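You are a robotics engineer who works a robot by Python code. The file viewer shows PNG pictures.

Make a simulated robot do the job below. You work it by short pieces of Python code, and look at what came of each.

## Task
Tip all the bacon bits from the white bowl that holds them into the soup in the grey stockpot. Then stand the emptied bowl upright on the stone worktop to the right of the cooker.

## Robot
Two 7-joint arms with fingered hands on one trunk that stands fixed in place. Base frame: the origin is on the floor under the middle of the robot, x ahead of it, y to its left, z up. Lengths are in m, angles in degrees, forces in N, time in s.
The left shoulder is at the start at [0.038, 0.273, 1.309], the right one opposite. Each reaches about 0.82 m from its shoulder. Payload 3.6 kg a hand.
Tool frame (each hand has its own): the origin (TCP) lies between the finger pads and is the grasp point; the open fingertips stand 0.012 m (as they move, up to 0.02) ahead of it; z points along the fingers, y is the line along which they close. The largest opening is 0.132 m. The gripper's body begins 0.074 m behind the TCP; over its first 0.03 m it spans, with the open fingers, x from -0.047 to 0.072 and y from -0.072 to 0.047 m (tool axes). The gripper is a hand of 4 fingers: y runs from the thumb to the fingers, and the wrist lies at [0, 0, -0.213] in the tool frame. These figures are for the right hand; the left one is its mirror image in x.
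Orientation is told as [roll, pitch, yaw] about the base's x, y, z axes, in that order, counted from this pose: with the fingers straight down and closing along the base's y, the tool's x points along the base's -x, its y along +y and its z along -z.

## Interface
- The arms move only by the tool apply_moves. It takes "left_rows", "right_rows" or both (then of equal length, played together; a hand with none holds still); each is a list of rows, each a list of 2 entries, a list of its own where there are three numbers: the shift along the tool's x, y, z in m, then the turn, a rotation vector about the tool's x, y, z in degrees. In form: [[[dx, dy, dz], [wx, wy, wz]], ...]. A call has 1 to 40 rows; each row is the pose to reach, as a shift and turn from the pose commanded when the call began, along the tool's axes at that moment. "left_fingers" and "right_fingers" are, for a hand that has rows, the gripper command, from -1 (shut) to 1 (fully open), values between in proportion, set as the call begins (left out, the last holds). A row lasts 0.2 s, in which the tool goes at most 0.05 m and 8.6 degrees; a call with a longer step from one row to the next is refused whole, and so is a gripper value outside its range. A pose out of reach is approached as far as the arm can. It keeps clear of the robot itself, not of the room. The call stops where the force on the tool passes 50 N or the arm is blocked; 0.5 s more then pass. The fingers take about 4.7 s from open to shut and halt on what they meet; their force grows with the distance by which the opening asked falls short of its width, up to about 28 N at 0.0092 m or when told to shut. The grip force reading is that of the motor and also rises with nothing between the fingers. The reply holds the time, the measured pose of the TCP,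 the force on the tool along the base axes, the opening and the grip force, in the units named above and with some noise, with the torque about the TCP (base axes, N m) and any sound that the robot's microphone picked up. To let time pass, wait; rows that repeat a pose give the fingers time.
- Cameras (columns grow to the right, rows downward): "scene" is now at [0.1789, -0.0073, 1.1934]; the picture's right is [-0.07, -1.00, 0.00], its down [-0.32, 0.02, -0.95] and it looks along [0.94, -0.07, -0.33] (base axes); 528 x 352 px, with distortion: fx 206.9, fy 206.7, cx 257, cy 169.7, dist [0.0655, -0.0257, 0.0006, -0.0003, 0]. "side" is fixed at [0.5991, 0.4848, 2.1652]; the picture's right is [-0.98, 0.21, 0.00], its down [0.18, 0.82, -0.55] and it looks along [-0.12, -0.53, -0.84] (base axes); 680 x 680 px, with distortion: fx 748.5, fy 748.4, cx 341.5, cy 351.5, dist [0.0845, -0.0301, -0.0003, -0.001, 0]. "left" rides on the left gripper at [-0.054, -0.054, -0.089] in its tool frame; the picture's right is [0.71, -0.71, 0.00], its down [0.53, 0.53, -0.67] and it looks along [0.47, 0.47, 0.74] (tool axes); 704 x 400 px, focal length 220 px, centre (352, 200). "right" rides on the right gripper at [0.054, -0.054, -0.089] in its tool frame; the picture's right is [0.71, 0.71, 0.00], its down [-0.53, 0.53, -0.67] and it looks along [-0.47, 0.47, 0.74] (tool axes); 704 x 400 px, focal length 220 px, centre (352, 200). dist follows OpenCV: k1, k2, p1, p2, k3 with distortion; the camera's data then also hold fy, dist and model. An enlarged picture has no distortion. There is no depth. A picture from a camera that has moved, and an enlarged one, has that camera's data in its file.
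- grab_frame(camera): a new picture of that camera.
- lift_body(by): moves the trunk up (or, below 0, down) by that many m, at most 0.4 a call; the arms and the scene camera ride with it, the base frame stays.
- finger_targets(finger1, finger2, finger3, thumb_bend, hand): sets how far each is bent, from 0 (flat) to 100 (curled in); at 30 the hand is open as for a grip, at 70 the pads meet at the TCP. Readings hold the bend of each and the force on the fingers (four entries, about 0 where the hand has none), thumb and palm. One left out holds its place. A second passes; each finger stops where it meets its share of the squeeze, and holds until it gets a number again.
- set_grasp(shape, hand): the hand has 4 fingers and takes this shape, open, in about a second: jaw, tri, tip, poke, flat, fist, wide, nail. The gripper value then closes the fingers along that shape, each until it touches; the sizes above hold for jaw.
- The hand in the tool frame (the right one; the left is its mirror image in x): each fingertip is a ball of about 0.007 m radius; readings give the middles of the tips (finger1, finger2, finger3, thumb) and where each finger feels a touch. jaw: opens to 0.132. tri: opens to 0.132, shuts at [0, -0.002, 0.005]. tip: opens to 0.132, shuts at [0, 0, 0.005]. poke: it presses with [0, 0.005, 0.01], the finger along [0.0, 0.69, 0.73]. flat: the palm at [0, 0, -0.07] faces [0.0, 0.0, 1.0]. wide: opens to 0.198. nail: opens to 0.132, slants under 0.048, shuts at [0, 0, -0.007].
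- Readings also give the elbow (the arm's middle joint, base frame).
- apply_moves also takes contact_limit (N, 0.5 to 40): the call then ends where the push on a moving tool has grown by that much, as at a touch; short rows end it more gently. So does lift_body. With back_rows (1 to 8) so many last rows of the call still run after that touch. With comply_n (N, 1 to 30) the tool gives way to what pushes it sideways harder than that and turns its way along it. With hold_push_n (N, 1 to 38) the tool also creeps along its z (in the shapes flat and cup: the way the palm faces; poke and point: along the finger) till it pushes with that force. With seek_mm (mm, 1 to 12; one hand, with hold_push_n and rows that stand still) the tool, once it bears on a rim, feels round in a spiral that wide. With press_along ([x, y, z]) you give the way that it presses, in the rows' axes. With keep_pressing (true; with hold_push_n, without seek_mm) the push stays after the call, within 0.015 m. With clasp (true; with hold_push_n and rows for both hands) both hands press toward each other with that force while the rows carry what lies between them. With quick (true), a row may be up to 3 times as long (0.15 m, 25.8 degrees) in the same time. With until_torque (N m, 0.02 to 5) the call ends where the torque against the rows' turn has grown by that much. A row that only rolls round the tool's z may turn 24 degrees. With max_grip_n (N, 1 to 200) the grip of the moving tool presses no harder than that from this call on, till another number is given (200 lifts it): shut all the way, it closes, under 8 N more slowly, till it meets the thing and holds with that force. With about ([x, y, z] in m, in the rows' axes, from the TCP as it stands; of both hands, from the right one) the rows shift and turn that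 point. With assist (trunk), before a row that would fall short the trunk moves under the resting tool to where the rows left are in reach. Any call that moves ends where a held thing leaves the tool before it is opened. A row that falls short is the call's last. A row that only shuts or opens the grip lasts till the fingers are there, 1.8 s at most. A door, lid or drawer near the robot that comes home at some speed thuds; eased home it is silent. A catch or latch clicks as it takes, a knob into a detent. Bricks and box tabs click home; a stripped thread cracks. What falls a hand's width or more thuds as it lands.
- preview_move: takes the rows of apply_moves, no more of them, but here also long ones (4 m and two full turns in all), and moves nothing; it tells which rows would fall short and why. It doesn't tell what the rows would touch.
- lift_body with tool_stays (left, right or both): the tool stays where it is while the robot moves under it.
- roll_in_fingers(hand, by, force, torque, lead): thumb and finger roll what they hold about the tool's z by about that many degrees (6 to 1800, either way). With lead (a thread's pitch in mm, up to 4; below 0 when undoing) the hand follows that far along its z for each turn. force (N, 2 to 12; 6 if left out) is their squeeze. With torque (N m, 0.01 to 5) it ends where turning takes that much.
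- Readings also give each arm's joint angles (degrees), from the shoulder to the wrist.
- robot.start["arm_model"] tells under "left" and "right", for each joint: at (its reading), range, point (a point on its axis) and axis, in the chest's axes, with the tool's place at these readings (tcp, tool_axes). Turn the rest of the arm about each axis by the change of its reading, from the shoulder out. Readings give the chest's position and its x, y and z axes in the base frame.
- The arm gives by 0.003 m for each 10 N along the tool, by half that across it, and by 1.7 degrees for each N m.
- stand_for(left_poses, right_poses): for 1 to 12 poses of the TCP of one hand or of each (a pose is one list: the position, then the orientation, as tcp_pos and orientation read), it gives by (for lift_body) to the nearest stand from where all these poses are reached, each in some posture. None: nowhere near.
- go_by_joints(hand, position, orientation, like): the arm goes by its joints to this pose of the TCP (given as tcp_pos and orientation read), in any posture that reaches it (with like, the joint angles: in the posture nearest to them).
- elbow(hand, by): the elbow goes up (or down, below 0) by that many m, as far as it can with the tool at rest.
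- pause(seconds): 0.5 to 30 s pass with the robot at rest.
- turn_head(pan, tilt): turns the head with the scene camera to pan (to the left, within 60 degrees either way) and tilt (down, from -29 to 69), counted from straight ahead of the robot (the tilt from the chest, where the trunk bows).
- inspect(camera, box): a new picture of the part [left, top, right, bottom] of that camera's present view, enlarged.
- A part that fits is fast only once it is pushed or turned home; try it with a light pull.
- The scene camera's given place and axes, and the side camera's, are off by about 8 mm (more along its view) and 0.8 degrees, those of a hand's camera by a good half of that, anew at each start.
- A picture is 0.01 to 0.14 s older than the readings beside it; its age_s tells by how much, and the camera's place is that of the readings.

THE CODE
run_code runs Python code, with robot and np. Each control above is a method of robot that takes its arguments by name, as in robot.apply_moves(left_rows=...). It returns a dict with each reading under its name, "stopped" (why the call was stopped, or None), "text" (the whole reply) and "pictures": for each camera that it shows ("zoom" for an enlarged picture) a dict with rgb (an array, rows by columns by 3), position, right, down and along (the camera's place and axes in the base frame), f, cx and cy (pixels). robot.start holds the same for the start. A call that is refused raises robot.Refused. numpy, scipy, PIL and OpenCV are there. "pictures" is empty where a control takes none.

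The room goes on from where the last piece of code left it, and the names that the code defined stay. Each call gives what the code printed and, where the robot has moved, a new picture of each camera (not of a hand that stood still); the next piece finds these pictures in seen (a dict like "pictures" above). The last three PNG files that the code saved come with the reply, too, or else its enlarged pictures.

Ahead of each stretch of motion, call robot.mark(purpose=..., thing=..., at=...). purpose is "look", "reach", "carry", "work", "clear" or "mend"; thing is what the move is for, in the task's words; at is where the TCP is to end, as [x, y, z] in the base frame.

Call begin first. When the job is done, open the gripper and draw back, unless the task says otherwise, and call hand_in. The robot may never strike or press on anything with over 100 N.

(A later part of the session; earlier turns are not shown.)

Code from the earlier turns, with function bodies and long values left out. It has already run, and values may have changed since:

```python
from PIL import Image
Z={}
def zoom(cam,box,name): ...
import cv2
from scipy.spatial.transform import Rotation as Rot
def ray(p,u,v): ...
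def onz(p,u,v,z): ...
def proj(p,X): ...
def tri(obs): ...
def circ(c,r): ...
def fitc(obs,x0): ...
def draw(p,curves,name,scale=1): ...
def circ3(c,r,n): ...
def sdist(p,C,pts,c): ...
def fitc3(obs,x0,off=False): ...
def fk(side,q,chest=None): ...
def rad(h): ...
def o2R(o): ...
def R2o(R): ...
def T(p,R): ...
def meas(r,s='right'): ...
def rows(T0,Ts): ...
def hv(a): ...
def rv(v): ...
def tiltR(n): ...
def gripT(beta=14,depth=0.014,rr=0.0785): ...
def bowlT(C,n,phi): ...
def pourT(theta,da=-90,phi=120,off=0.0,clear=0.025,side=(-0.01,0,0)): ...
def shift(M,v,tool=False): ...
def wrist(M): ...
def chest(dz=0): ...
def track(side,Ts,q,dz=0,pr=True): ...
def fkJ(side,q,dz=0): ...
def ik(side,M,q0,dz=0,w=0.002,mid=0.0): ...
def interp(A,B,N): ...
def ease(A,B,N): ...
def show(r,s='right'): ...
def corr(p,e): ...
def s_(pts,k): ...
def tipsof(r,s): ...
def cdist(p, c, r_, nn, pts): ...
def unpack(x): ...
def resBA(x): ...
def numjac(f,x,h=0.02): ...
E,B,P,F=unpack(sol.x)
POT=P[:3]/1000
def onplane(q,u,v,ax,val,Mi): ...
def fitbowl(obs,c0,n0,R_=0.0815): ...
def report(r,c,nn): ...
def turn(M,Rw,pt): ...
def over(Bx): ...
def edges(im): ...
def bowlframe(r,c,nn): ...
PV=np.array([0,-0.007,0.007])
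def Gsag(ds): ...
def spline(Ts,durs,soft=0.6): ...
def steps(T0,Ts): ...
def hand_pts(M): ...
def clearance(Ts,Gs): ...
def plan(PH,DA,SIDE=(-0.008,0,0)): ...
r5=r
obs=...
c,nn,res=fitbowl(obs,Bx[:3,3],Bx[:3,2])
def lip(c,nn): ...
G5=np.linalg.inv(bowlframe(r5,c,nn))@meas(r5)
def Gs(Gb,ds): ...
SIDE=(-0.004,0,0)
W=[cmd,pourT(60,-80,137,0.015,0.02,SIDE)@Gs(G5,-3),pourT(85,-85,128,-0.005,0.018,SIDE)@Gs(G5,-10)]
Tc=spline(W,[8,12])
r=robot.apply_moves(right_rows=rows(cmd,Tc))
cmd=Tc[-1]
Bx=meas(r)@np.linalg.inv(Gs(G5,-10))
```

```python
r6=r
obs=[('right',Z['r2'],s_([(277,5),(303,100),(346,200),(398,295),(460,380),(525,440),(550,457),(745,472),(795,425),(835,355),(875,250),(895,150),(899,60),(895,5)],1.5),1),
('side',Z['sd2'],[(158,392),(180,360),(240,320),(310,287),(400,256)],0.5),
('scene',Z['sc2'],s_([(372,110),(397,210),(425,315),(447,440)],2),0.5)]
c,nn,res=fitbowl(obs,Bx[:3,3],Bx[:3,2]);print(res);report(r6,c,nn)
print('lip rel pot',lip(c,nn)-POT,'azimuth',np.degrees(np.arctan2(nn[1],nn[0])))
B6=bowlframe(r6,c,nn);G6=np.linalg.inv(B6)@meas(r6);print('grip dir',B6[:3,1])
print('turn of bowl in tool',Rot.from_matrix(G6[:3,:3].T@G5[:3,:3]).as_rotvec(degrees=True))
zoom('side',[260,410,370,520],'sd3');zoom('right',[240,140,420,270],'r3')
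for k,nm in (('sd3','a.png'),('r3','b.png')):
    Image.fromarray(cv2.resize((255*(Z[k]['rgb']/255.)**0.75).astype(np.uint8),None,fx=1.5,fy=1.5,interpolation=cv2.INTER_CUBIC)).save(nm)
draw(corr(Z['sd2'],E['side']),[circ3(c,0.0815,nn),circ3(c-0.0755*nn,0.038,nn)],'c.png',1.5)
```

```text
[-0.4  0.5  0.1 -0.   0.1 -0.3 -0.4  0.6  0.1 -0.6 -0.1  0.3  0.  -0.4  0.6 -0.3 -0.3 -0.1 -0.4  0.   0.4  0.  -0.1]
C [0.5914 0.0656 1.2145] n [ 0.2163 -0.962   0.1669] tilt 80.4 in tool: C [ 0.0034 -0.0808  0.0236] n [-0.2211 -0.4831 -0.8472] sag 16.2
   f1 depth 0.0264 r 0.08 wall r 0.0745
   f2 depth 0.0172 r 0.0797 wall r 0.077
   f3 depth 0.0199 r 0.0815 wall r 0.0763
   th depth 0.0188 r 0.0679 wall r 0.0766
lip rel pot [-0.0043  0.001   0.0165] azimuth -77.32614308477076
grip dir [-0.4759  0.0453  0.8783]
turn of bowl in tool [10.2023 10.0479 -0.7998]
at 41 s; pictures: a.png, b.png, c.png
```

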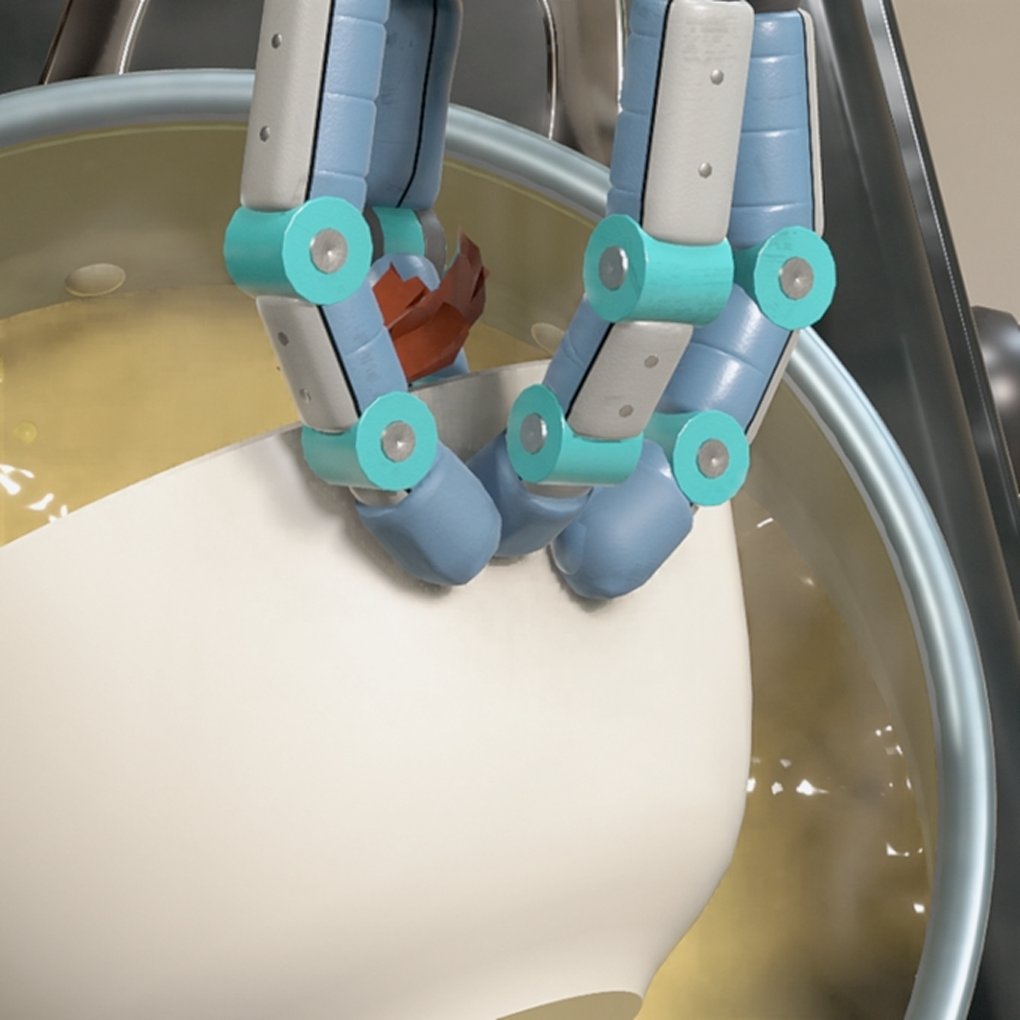

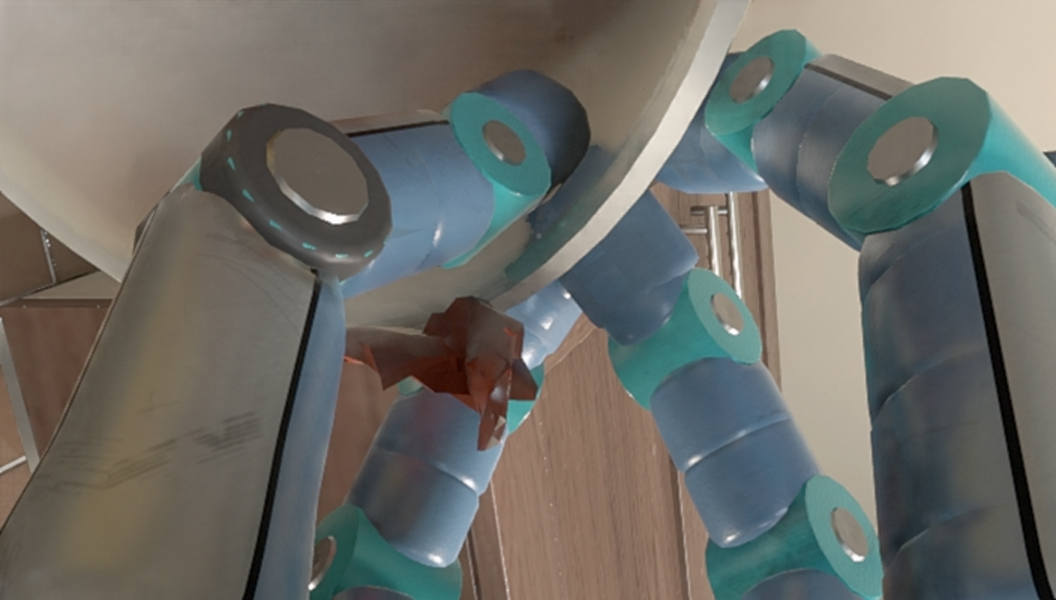

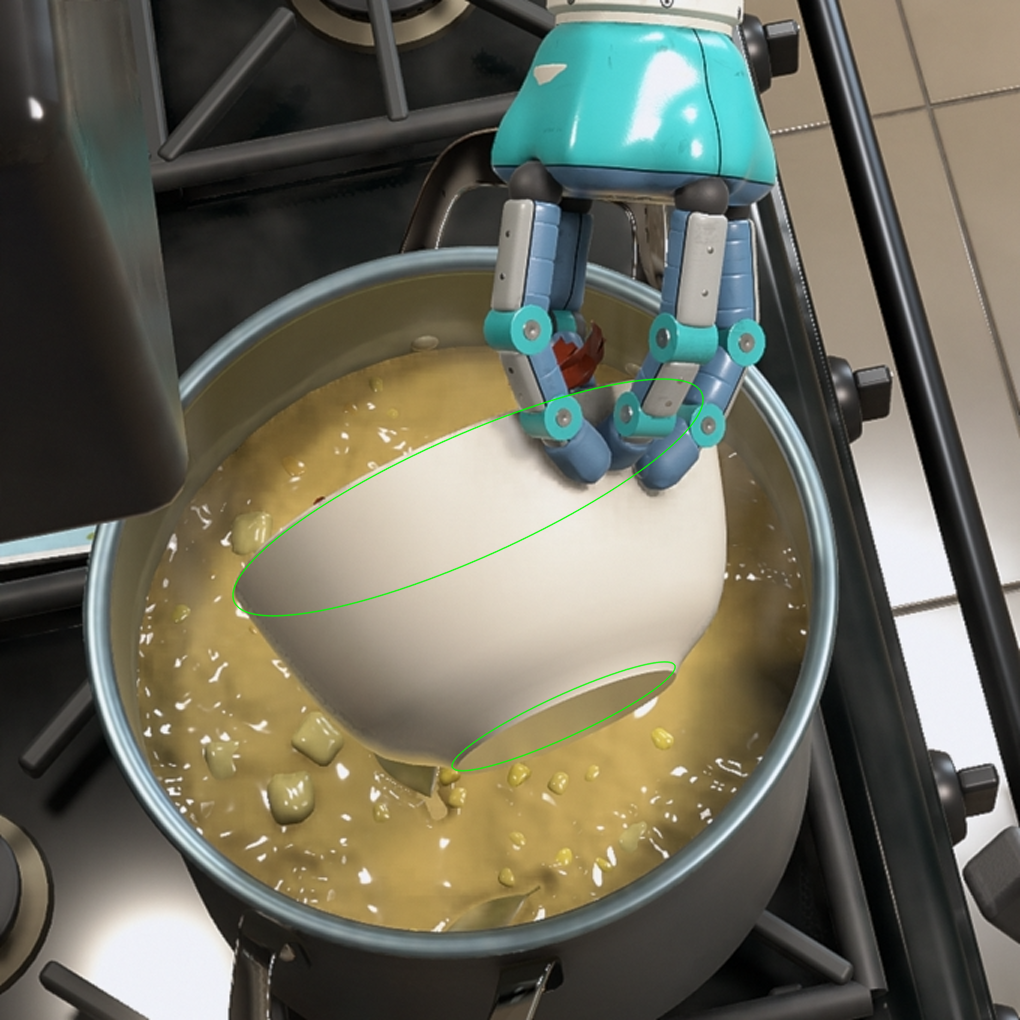

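```python
SIDE=(0,0,0)
W=[cmd,pourT(92,-86,106,-0.01,0.018,SIDE)@Gs(G6,-7),pourT(105,-92,90,-0.02,0.02,SIDE)@Gs(G6,-15)]
Tc=spline(W,[10,10]);print(steps(cmd,Tc));cl=clearance(Tc,[Gs(G6,0),Gs(G6,-35)]);print(cl)
for M in W[1:]:
    print(M[:3,3],wrist(M))
    for ds in (0,-15,-35):
        Bm=M@np.linalg.inv(Gs(G6,ds));print(ds,lip(Bm[:3,3],Bm[:3,2])-POT,np.degrees(np.arccos(Bm[2,2])).round())
pv_=robot.preview_move(right_rows=rows(cmd,Tc))['text'];print(pv_)
if pv_.startswith('every') and cl.min()>0.025:
    robot.mark(purpose='work',thing='bacon bits into the soup in the grey stockpot',at=Tc[-1][:3,3].tolist())
    r=robot.apply_moves(right_rows=rows(cmd,Tc));show(r);cmd=Tc[-1]
    print([l for l in r['text'].split('\n') if not l.startswith(('left','right_'))])
    Bx=meas(r)@np.linalg.inv(Gs(G6,-15))
    zoom('scene',[110,10,350,200],'sc2');zoom('side',[170,360,410,600],'sd2');zoom('right',[0,0,460,260],'r2')
    over(Bx)
```

```text
(np.float64(0.004912549278319055), np.float64(2.713588546348245))
[[0.064 0.065 0.066 0.066 0.067 0.067 0.067 0.067 0.066 0.066 0.066 0.066 0.066 0.066 0.067 0.067 0.068 0.069 0.07  0.07 ]
 [0.101 0.102 0.103 0.103 0.104 0.104 0.104 0.104 0.103 0.101 0.1   0.098 0.096 0.094 0.092 0.089 0.087 0.084 0.082 0.081]]
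[0.5789 0.0715 1.2973] [ 0.5257 -0.1265  1.3551]
0 [0.0004 0.0281 0.0176] 98.0
-15 [-0.0032 -0.0105  0.0208] 85.0
-35 [-0.0131 -0.0582  0.0398] 66.0
[0.5941 0.045  1.2987] [ 0.5341 -0.1593  1.2921]
0 [0.0045 0.0579 0.03  ] 119.0
-15 [0.0006 0.0201 0.0199] 105.0
-35 [-0.008  -0.0319  0.0222] 86.0
every row is in reach
right fingertips at the last pose, as now bent (base frame): [[0.581, 0.054, 1.298], [0.594, 0.045, 1.297], [0.605, 0.046, 1.3], [0.597, 0.052, 1.287]]
stopped: None t 45.8
   right_tcp_pos [0.5921, 0.0447, 1.299]
   right_orientation [91.9, -4.4, -16.5]
   right_ft_force [-0.3, 0.8, -2.7]
   right_ft_torque [-0.16, 0.07, -0.02]
   right_grip_width 0.0009
   right_finger_force 32.5
   right_shape fingers
   right_bend [68.0, 75.0, 69.0, 69.0]
   right_finger forces [6.2, 29.0, 0.0, 0.0, 30.2, 0.1]
   right_fingertips [[0.0094, 0.0001, 0.0044], [-0.0004, -0.0027, 0.0004], [-0.0097, -0.0001, 0.0045], [-0.0003, -0.0122, 0.0076]]
   right_touch [[0.0083, -0.0029, 0.0057], [0.0007, -0.0042, 0.0002], None, [-0.0001, -0.0091, 0.007]]
   right_joint angles [62.5, 21.9, -29.1, 76.6, -75.2, 38.1, 131.0]
   right_elbow [0.3273, -0.3257, 1.1755]
   right joints allow a turn about the tool's z of [130.0, -300.0]
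   chest position [0.0026, -0.0, 1.2781]
['time_s: 45.8', "right joints allow a turn about the tool's z of: [130.0, -300.0]", 'trunk travel left (down, up): [-0.555, 0.121]', 'chest position: [0.0026, -0.0, 1.2781]', 'chest axes: [[1.0, 0.0, -0.005], [0.0, 1.0, 0.0], [0.005, 0.0, 1.0]]', 'head pan, tilt: [-4.0, 18.9]']
at 48 s; pictures: scene, right, side, a.png, b.png, c.png
```

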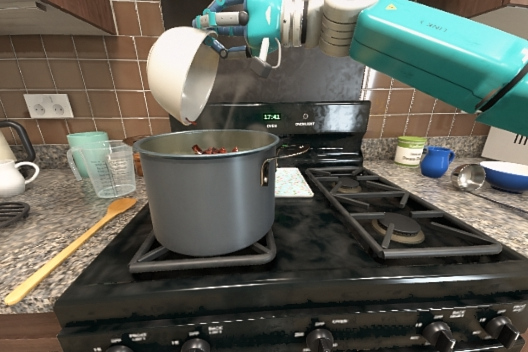

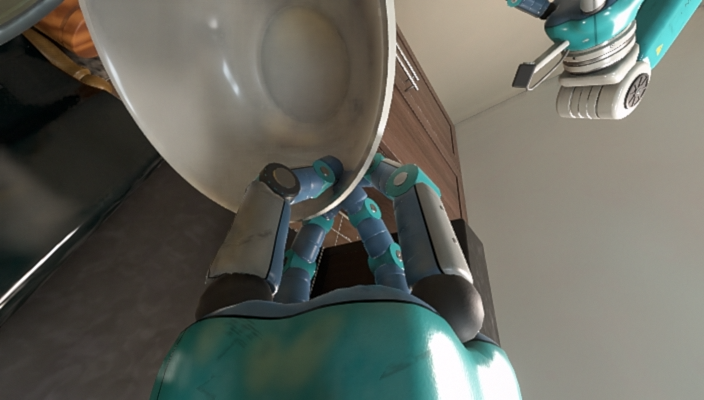

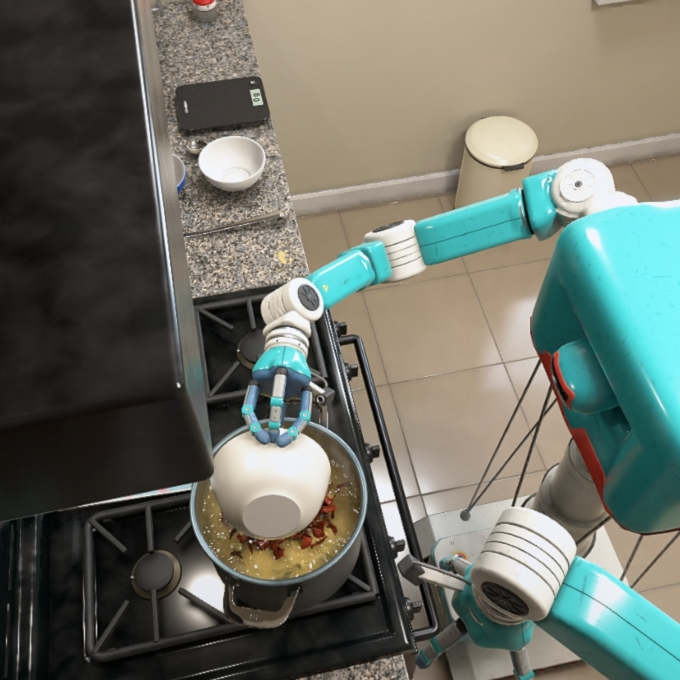

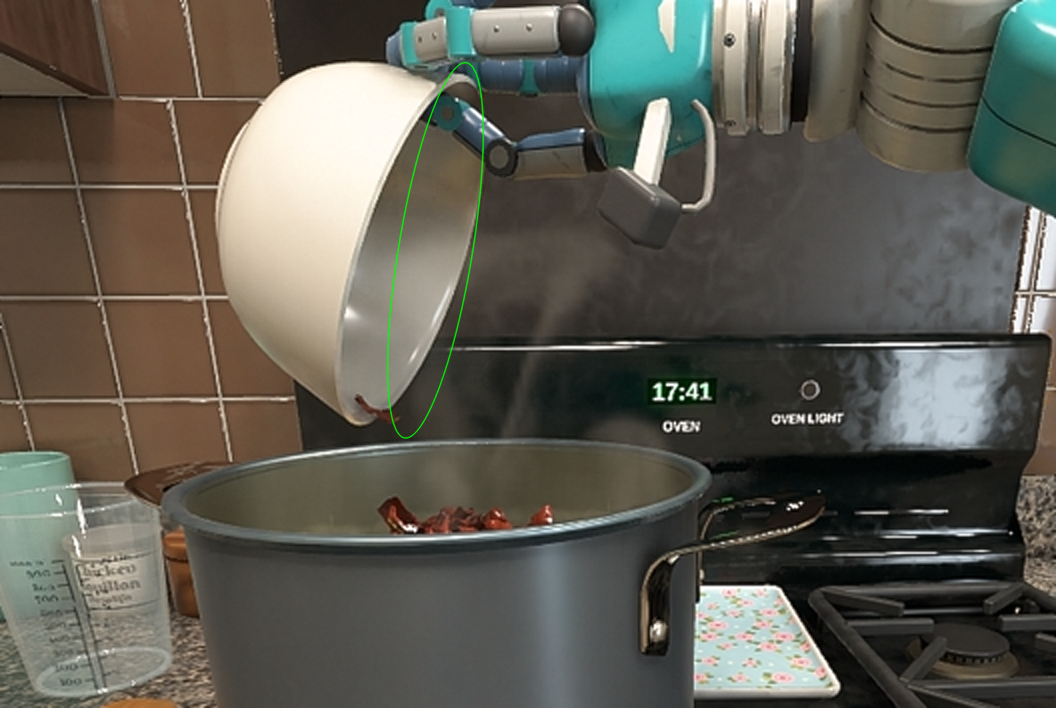

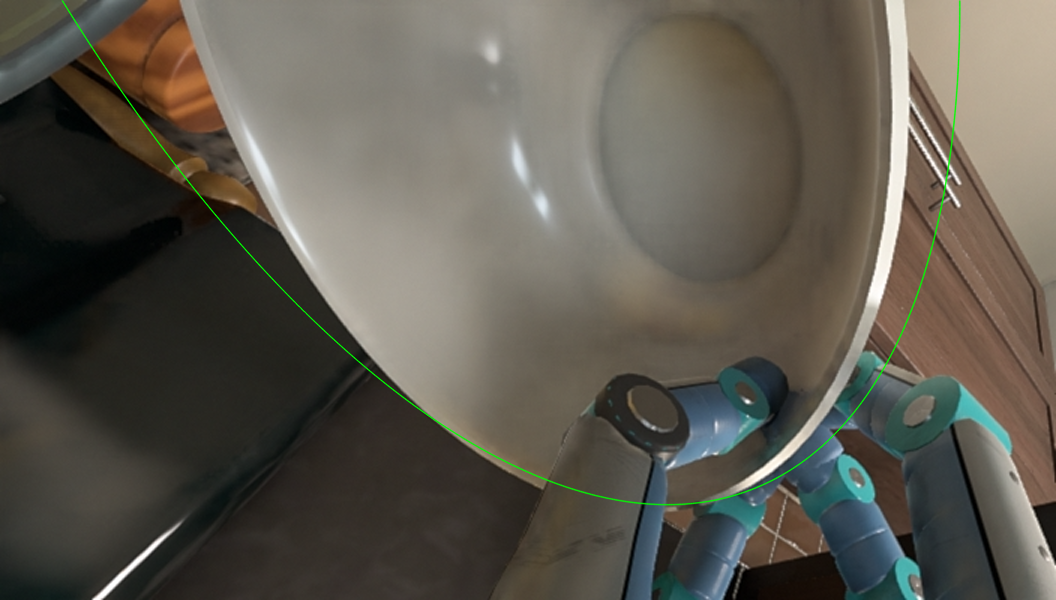

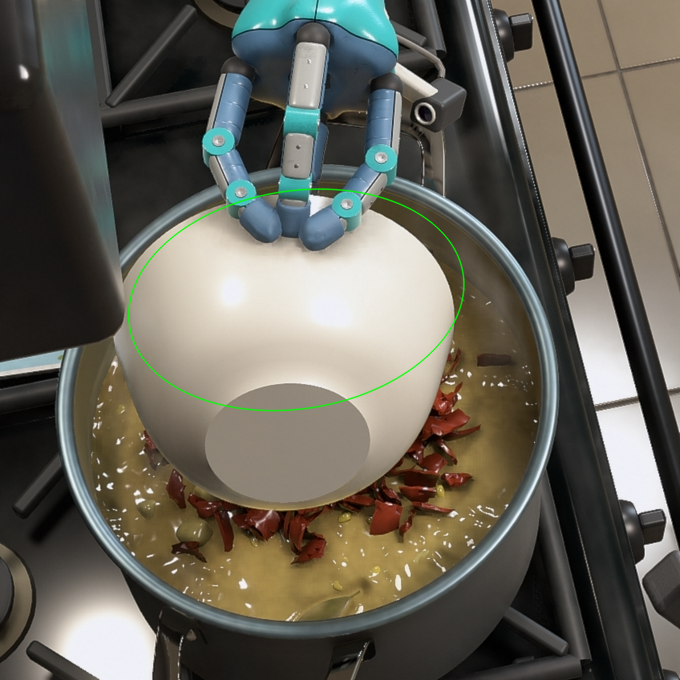

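```python
r7=r
obs=[('right',Z['r2'],s_([(181,5),(215,100),(262,200),(320,295),(388,380),(470,447),(540,488),(700,507),(770,477),(830,412),(875,320),(898,220),(908,120),(904,5)],1.5),1),
('scene',Z['sc2'],s_([(420,115),(380,185),(352,265),(338,345),(338,400),(360,424),(410,388),(450,310),(476,220),(484,150)],2),0.5)]
c,nn,res=fitbowl(obs,Bx[:3,3],Bx[:3,2]);print(res);report(r7,c,nn)
print('lip rel pot',lip(c,nn)-POT,'azimuth',np.degrees(np.arctan2(nn[1],nn[0])))
B7=bowlframe(r7,c,nn);G7=np.linalg.inv(B7)@meas(r7);print('grip dir',B7[:3,1])
zoom('scene',[140,70,260,165],'sc3')
Image.fromarray(cv2.resize(Z['sc3']['rgb'],None,fx=2,fy=2,interpolation=cv2.INTER_CUBIC)).save('a.png')
```

```text
[-0.8 -0.4 -0.1  0.2  0.6 -0.7 -0.6 -0.   0.9  0.6  0.3 -0.2 -0.4 -0.7 -0.7  0.   0.2  0.1  0.7  0.9  1.8  1.6  0.5 -0.8]
C [0.6048 0.061  1.2195] n [-0.088  -0.9077 -0.4104] tilt 114.2 in tool: C [-0.0014 -0.0805  0.0166] n [-0.1414 -0.3926 -0.9088] sag 9.9
   f1 depth 0.0221 r 0.0792 wall r 0.0757
   f2 depth 0.016 r 0.0778 wall r 0.0773
   f3 depth 0.0194 r 0.0793 wall r 0.0764
   th depth 0.0188 r 0.0662 wall r 0.0766
lip rel pot [0.0091 0.043  0.0275] azimuth -95.5404484524582
grip dir [-0.1689 -0.3924  0.9041]
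at 52 s; pictures: a.png
```

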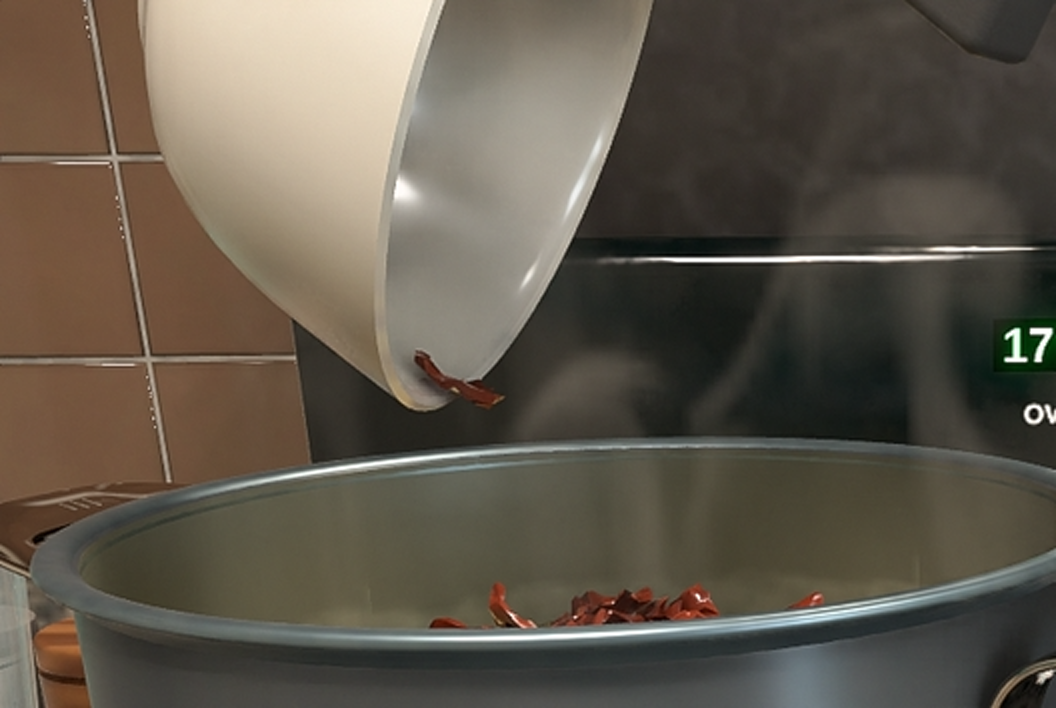

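```python
W=[cmd,pourT(130,-96,93,-0.03,0.04,SIDE)@Gs(G7,-4)]
Tc=ease(cmd,W[1],8);print(steps(cmd,Tc));cl=clearance(Tc,[Gs(G7,0),Gs(G7,-25)]);print(cl);print(W[1][:3,3],wrist(W[1]))
pv_=robot.preview_move(right_rows=rows(cmd,Tc))['text'];print(pv_)
if pv_.startswith('every') and cl.min()>0.02:
    robot.mark(purpose='work',thing='bacon bits into the soup in the grey stockpot',at=Tc[-1][:3,3].tolist())
    r=robot.apply_moves(right_rows=rows(cmd,Tc));show(r);cmd=Tc[-1]
    print([l for l in r['text'].split('\n') if not l.startswith(('left','right_'))])
    Bx=meas(r)@np.linalg.inv(Gs(G7,-4))
    zoom('scene',[110,10,350,200],'sc2');zoom('side',[170,360,410,600],'sd2');zoom('right',[0,0,460,260],'r2')
    over(Bx)
```

```text
(np.float64(0.008980105584952418), np.float64(3.250460627912082))
[[0.075 0.076 0.078 0.076 0.075 0.074 0.073 0.073]
 [0.078 0.073 0.068 0.062 0.056 0.052 0.048 0.046]]
[ 0.5793 -0.0075  1.291 ] [ 0.5189 -0.1961  1.2126]
every row is in reach
right fingertips at the last pose, as now bent (base frame): [[0.571, 0.0, 1.293], [0.579, -0.007, 1.289], [0.59, -0.007, 1.293], [0.583, 0.003, 1.283]]
stopped: None t 54.7
   right_tcp_pos [0.5805, -0.0082, 1.2903]
   right_orientation [111.6, -2.4, -18.9]
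   right_ft_force [-0.3, 0.7, -3.3]
   right_ft_torque [-0.22, 0.05, 0.0]
   right_grip_width 0.0009
   right_finger_force 31.3
   right_shape fingers
   right_bend [68.0, 75.0, 69.0, 69.0]
   right_finger forces [0.0, 31.5, 0.3, 0.1, 31.5, 0.0]
   right_fingertips [[0.0094, 0.0001, 0.0044], [-0.0004, -0.0027, 0.0004], [-0.0097, -0.0001, 0.0045], [-0.0003, -0.0122, 0.0076]]
   right_touch [None, [-0.0007, -0.0041, 0.0005], None, [0.0002, -0.0092, 0.0063]]
   right_joint angles [46.8, 13.7, -14.6, 81.0, -62.5, 39.2, 108.3]
   right_elbow [0.2809, -0.3135, 1.0957]
   right joints allow a turn about the tool's z of [150.0, -280.0]
   chest position [0.0025, 0.0002, 1.2781]
['time_s: 54.7', "right joints allow a turn about the tool's z of: [150.0, -280.0]", 'trunk travel left (down, up): [-0.555, 0.121]', 'chest position: [0.0025, 0.0002, 1.2781]', 'chest axes: [[1.0, 0.0, -0.005], [0.0, 1.0, -0.0002], [0.005, 0.0002, 1.0]]', 'head pan, tilt: [-4.0, 18.9]']
at 57 s; pictures: scene, right, side, a.png, b.png, c.png
```

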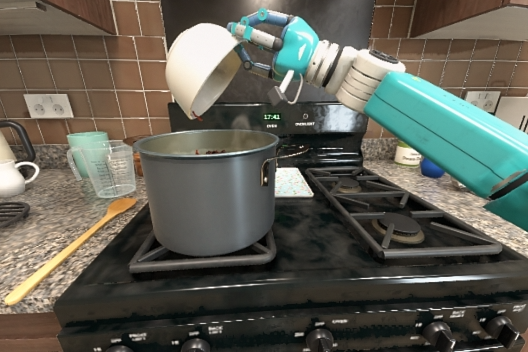

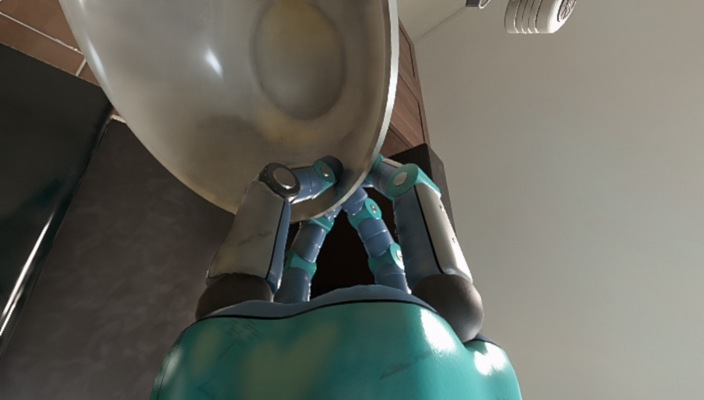

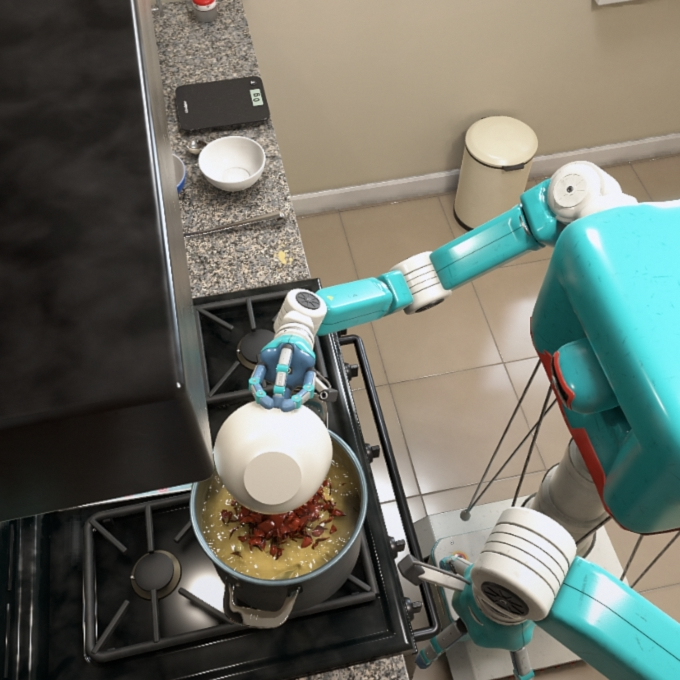

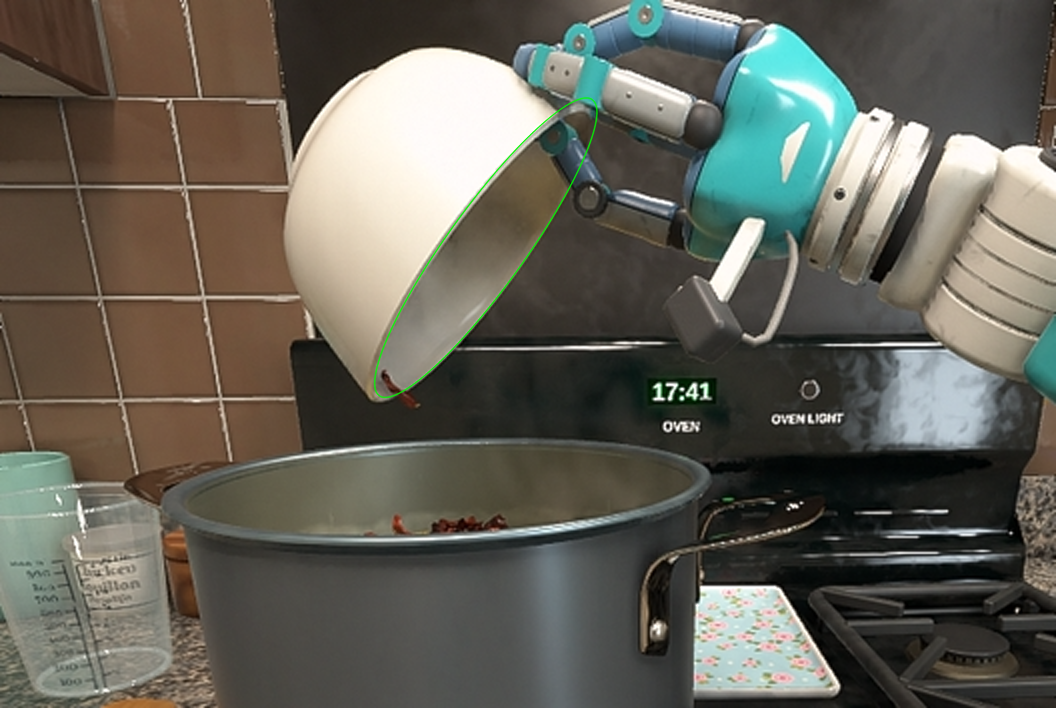

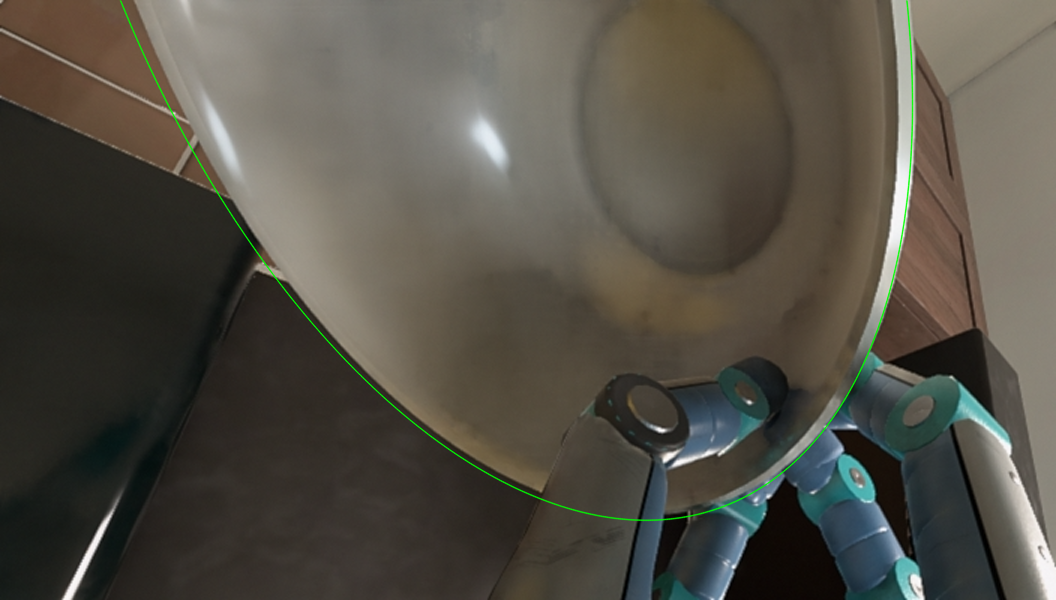

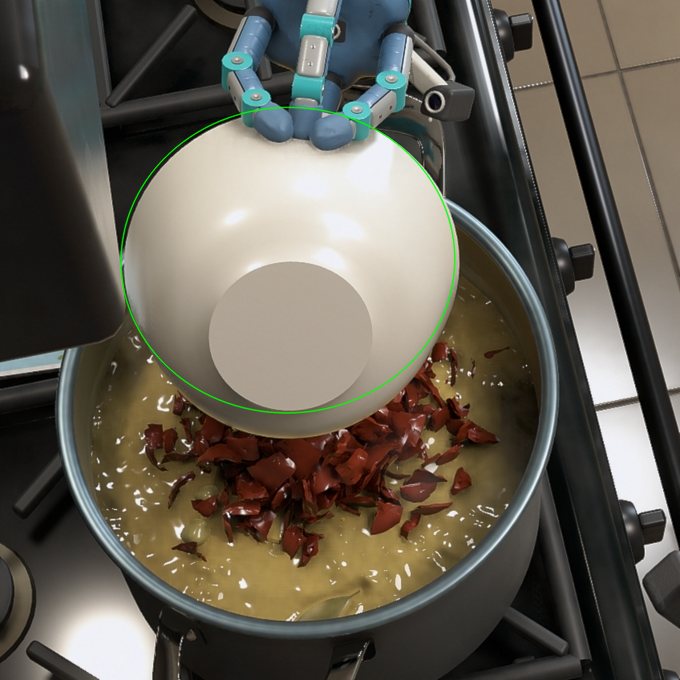

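```python
r8=r
obs=[('right',Z['r2'],s_([(136,5),(178,100),(232,200),(300,295),(385,383),(470,450),(538,488),(700,510),(770,477),(832,412),(878,320),(904,220),(914,120),(912,5)],1.5),1),
('scene',Z['sc2'],s_([(540,125),(480,187),(425,265),(385,340),(372,395),(420,380),(480,320),(540,240),(585,155)],2),0.5)]
c,nn,res=fitbowl(obs,Bx[:3,3],Bx[:3,2]);print(res);report(r8,c,nn)
print('lip rel pot',lip(c,nn)-POT,'azimuth',np.degrees(np.arctan2(nn[1],nn[0])))
B8=bowlframe(r8,c,nn);G8=np.linalg.inv(B8)@meas(r8);print('grip dir',B8[:3,1])
zoom('scene',[155,85,243,144],'sc3')
Image.fromarray(cv2.resize((255*(Z['sc3']['rgb']/255.)**0.8).astype(np.uint8),None,fx=2,fy=2,interpolation=cv2.INTER_CUBIC)).save('a.png')
for t,cl_ in ((145,0.06),(150,0.07),(155,0.08)):
    M=pourT(t,-98,90,-0.02,cl_,SIDE)@Gs(G8,-3)
    print(t,M[:3,3],wrist(M),clearance([M],[Gs(G8,0),Gs(G8,-25)]).ravel(),robot.preview_move(right_rows=rows(cmd,ease(cmd,M,8)))['text'].split('\n')[0])
    track('right',[M],np.array(r8['right_joint angles']))
```

```text
[-0.7 -0.3  0.2  0.1 -0.8 -0.9 -0.4  0.7  0.3 -0.1 -0.3 -0.3 -0.3 -0.3  0.2  0.5  0.1 -0.2  0.1  1.   1.5  1.5  0.7]
C [0.5963 0.0301 1.2187] n [-0.0704 -0.7585 -0.6478] tilt 130.4 in tool: C [ 0.0004 -0.0819  0.0121] n [-0.1518 -0.3362 -0.9295] sag 6.4
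   f1 depth 0.0218 r 0.0799 wall r 0.0758
   f2 depth 0.0156 r 0.0785 wall r 0.0773
   f3 depth 0.0189 r 0.0805 wall r 0.0766
   th depth 0.0191 r 0.0671 wall r 0.0765
lip rel pot [0.0024 0.0314 0.0389] azimuth -95.29945391531737
grip dir [-0.1978 -0.6259  0.7544]
145 [ 0.5723 -0.0488  1.2832] [ 0.5084 -0.202   1.1497] [0.071 0.028] every row is in reach
[ 0.572 -0.049  1.283] [ 39.   7.  -9.  79. -42.  42.  85.] 0.0 0.0 elbow [ 0.25 -0.29  1.06]
150 [ 0.5711 -0.0574  1.282 ] [ 0.5089 -0.1985  1.1351] [0.075 0.023] every row is in reach
[ 0.571 -0.057  1.282] [ 39.   5.  -7.  77. -37.  45.  80.] 0.0 0.0 elbow [ 0.24 -0.28  1.05]
155 [ 0.57   -0.065   1.2802] [ 0.5097 -0.1929  1.1209] [0.079 0.015] every row is in reach
[ 0.57  -0.065  1.28 ] [ 38.   3.  -6.  75. -31.  47.  75.] 0.0 0.0 elbow [ 0.24 -0.27  1.05]
at 59 s; pictures: scene, side, a.png
```

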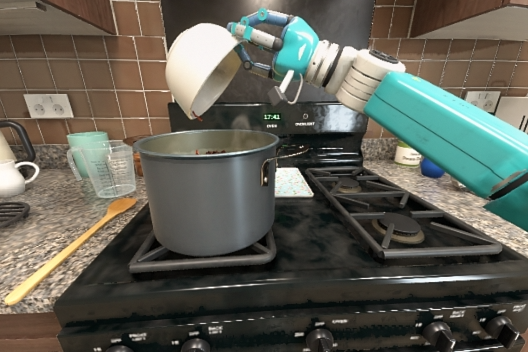

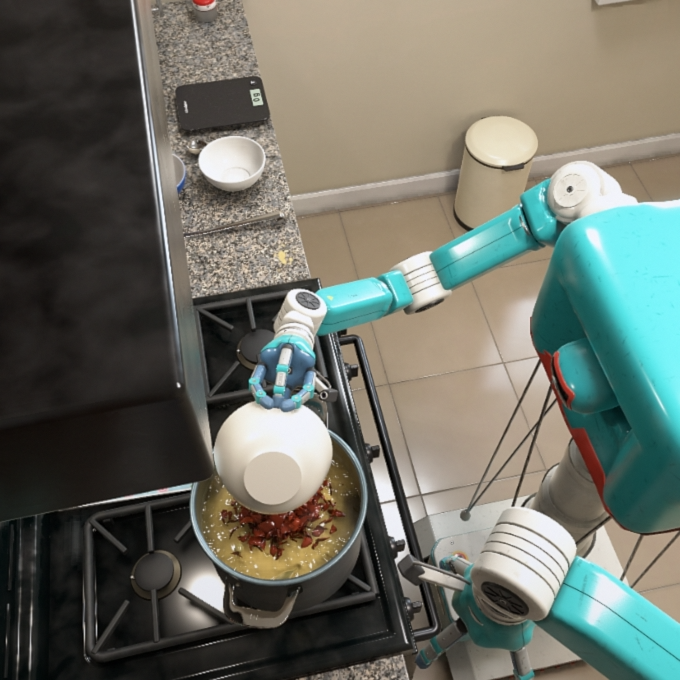

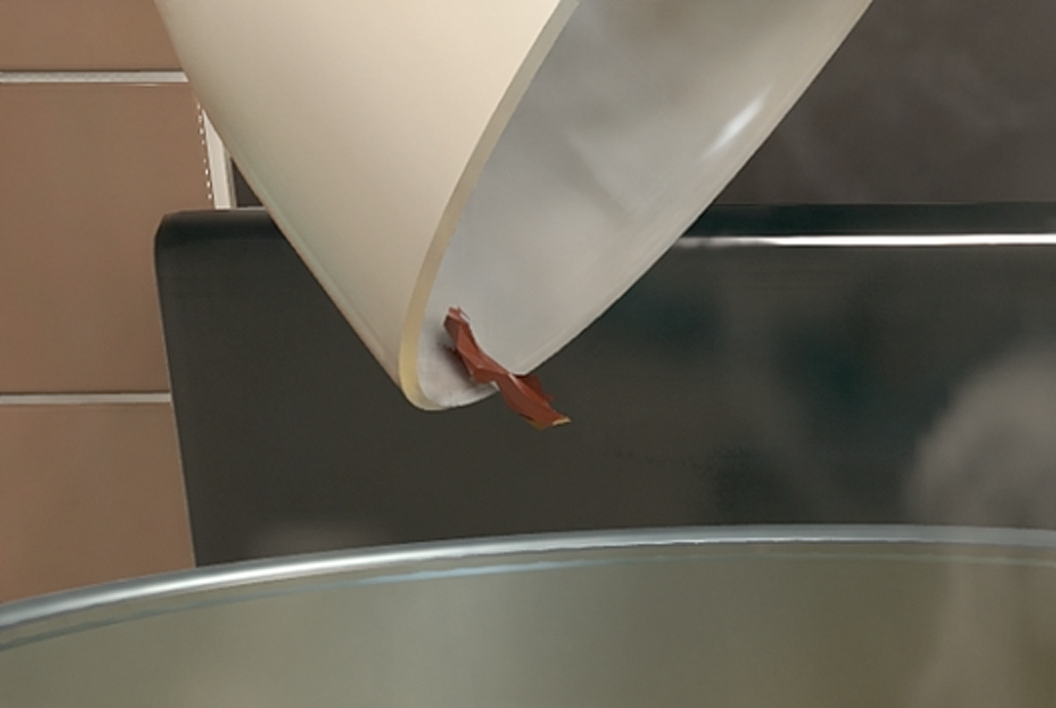

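```python
M=pourT(150,-98,92,-0.015,0.072,SIDE)@Gs(G8,-3)
Tc=ease(cmd,M,7);print(steps(cmd,Tc));cl=clearance(Tc,[Gs(G8,0),Gs(G8,-25)]);print(cl)
robot.mark(purpose='work',thing='bacon bits into the soup in the grey stockpot',at=Tc[-1][:3,3].tolist())
r=robot.apply_moves(right_rows=rows(cmd,Tc));show(r);cmd=Tc[-1]
print([l for l in r['text'].split('\n') if not l.startswith(('left','right_'))])
Bx=meas(r)@np.linalg.inv(Gs(G8,-3))
zoom('scene',[130,10,370,200],'sc2');zoom('side',[170,340,430,600],'sd2');zoom('right',[0,0,460,260],'r2')
over(Bx)
```

```text
(np.float64(0.010498197439707955), np.float64(4.333945742371358))
[[0.067 0.068 0.069 0.07  0.072 0.074 0.075]
 [0.044 0.04  0.036 0.032 0.029 0.028 0.027]]
stopped: None t 60.5
   right_tcp_pos [0.5659, -0.0627, 1.286]
   right_orientation [134.0, 1.2, -23.3]
   right_ft_force [-0.7, -0.8, -3.3]
   right_ft_torque [-0.25, 0.1, 0.02]
   right_grip_width 0.0005
   right_finger_force 33.6
   right_shape fingers
   right_bend [68.0, 75.0, 69.0, 69.0]
   right_finger forces [0.0, 33.1, 0.6, 0.1, 33.5, 0.1]
   right_fingertips [[0.0102, 0.0, 0.0059], [0.0, -0.0008, 0.0004], [-0.0097, -0.0001, 0.0045], [-0.0003, -0.0122, 0.0076]]
   right_touch [None, [-0.0005, -0.0046, 0.0012], [-0.0225, -0.0067, -0.0091], [-0.0007, -0.0087, 0.0075]]
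   right_joint angles [36.8, -0.5, -0.1, 80.4, -49.1, 47.1, 86.3]
   right_elbow [0.2319, -0.2591, 1.0417]
   right joints allow a turn about the tool's z of [150.0, -80.0]
   chest position [0.0024, 0.0002, 1.2781]
['time_s: 60.5', "right joints allow a turn about the tool's z of: [150.0, -80.0]", 'trunk travel left (down, up): [-0.555, 0.121]', 'chest position: [0.0024, 0.0002, 1.2781]', 'chest axes: [[1.0, 0.0, -0.0049], [0.0, 1.0, -0.0001], [0.0049, 0.0001, 1.0]]', 'head pan, tilt: [-4.0, 18.9]']
at 63 s; pictures: scene, right, side, a.png, b.png, c.png
```

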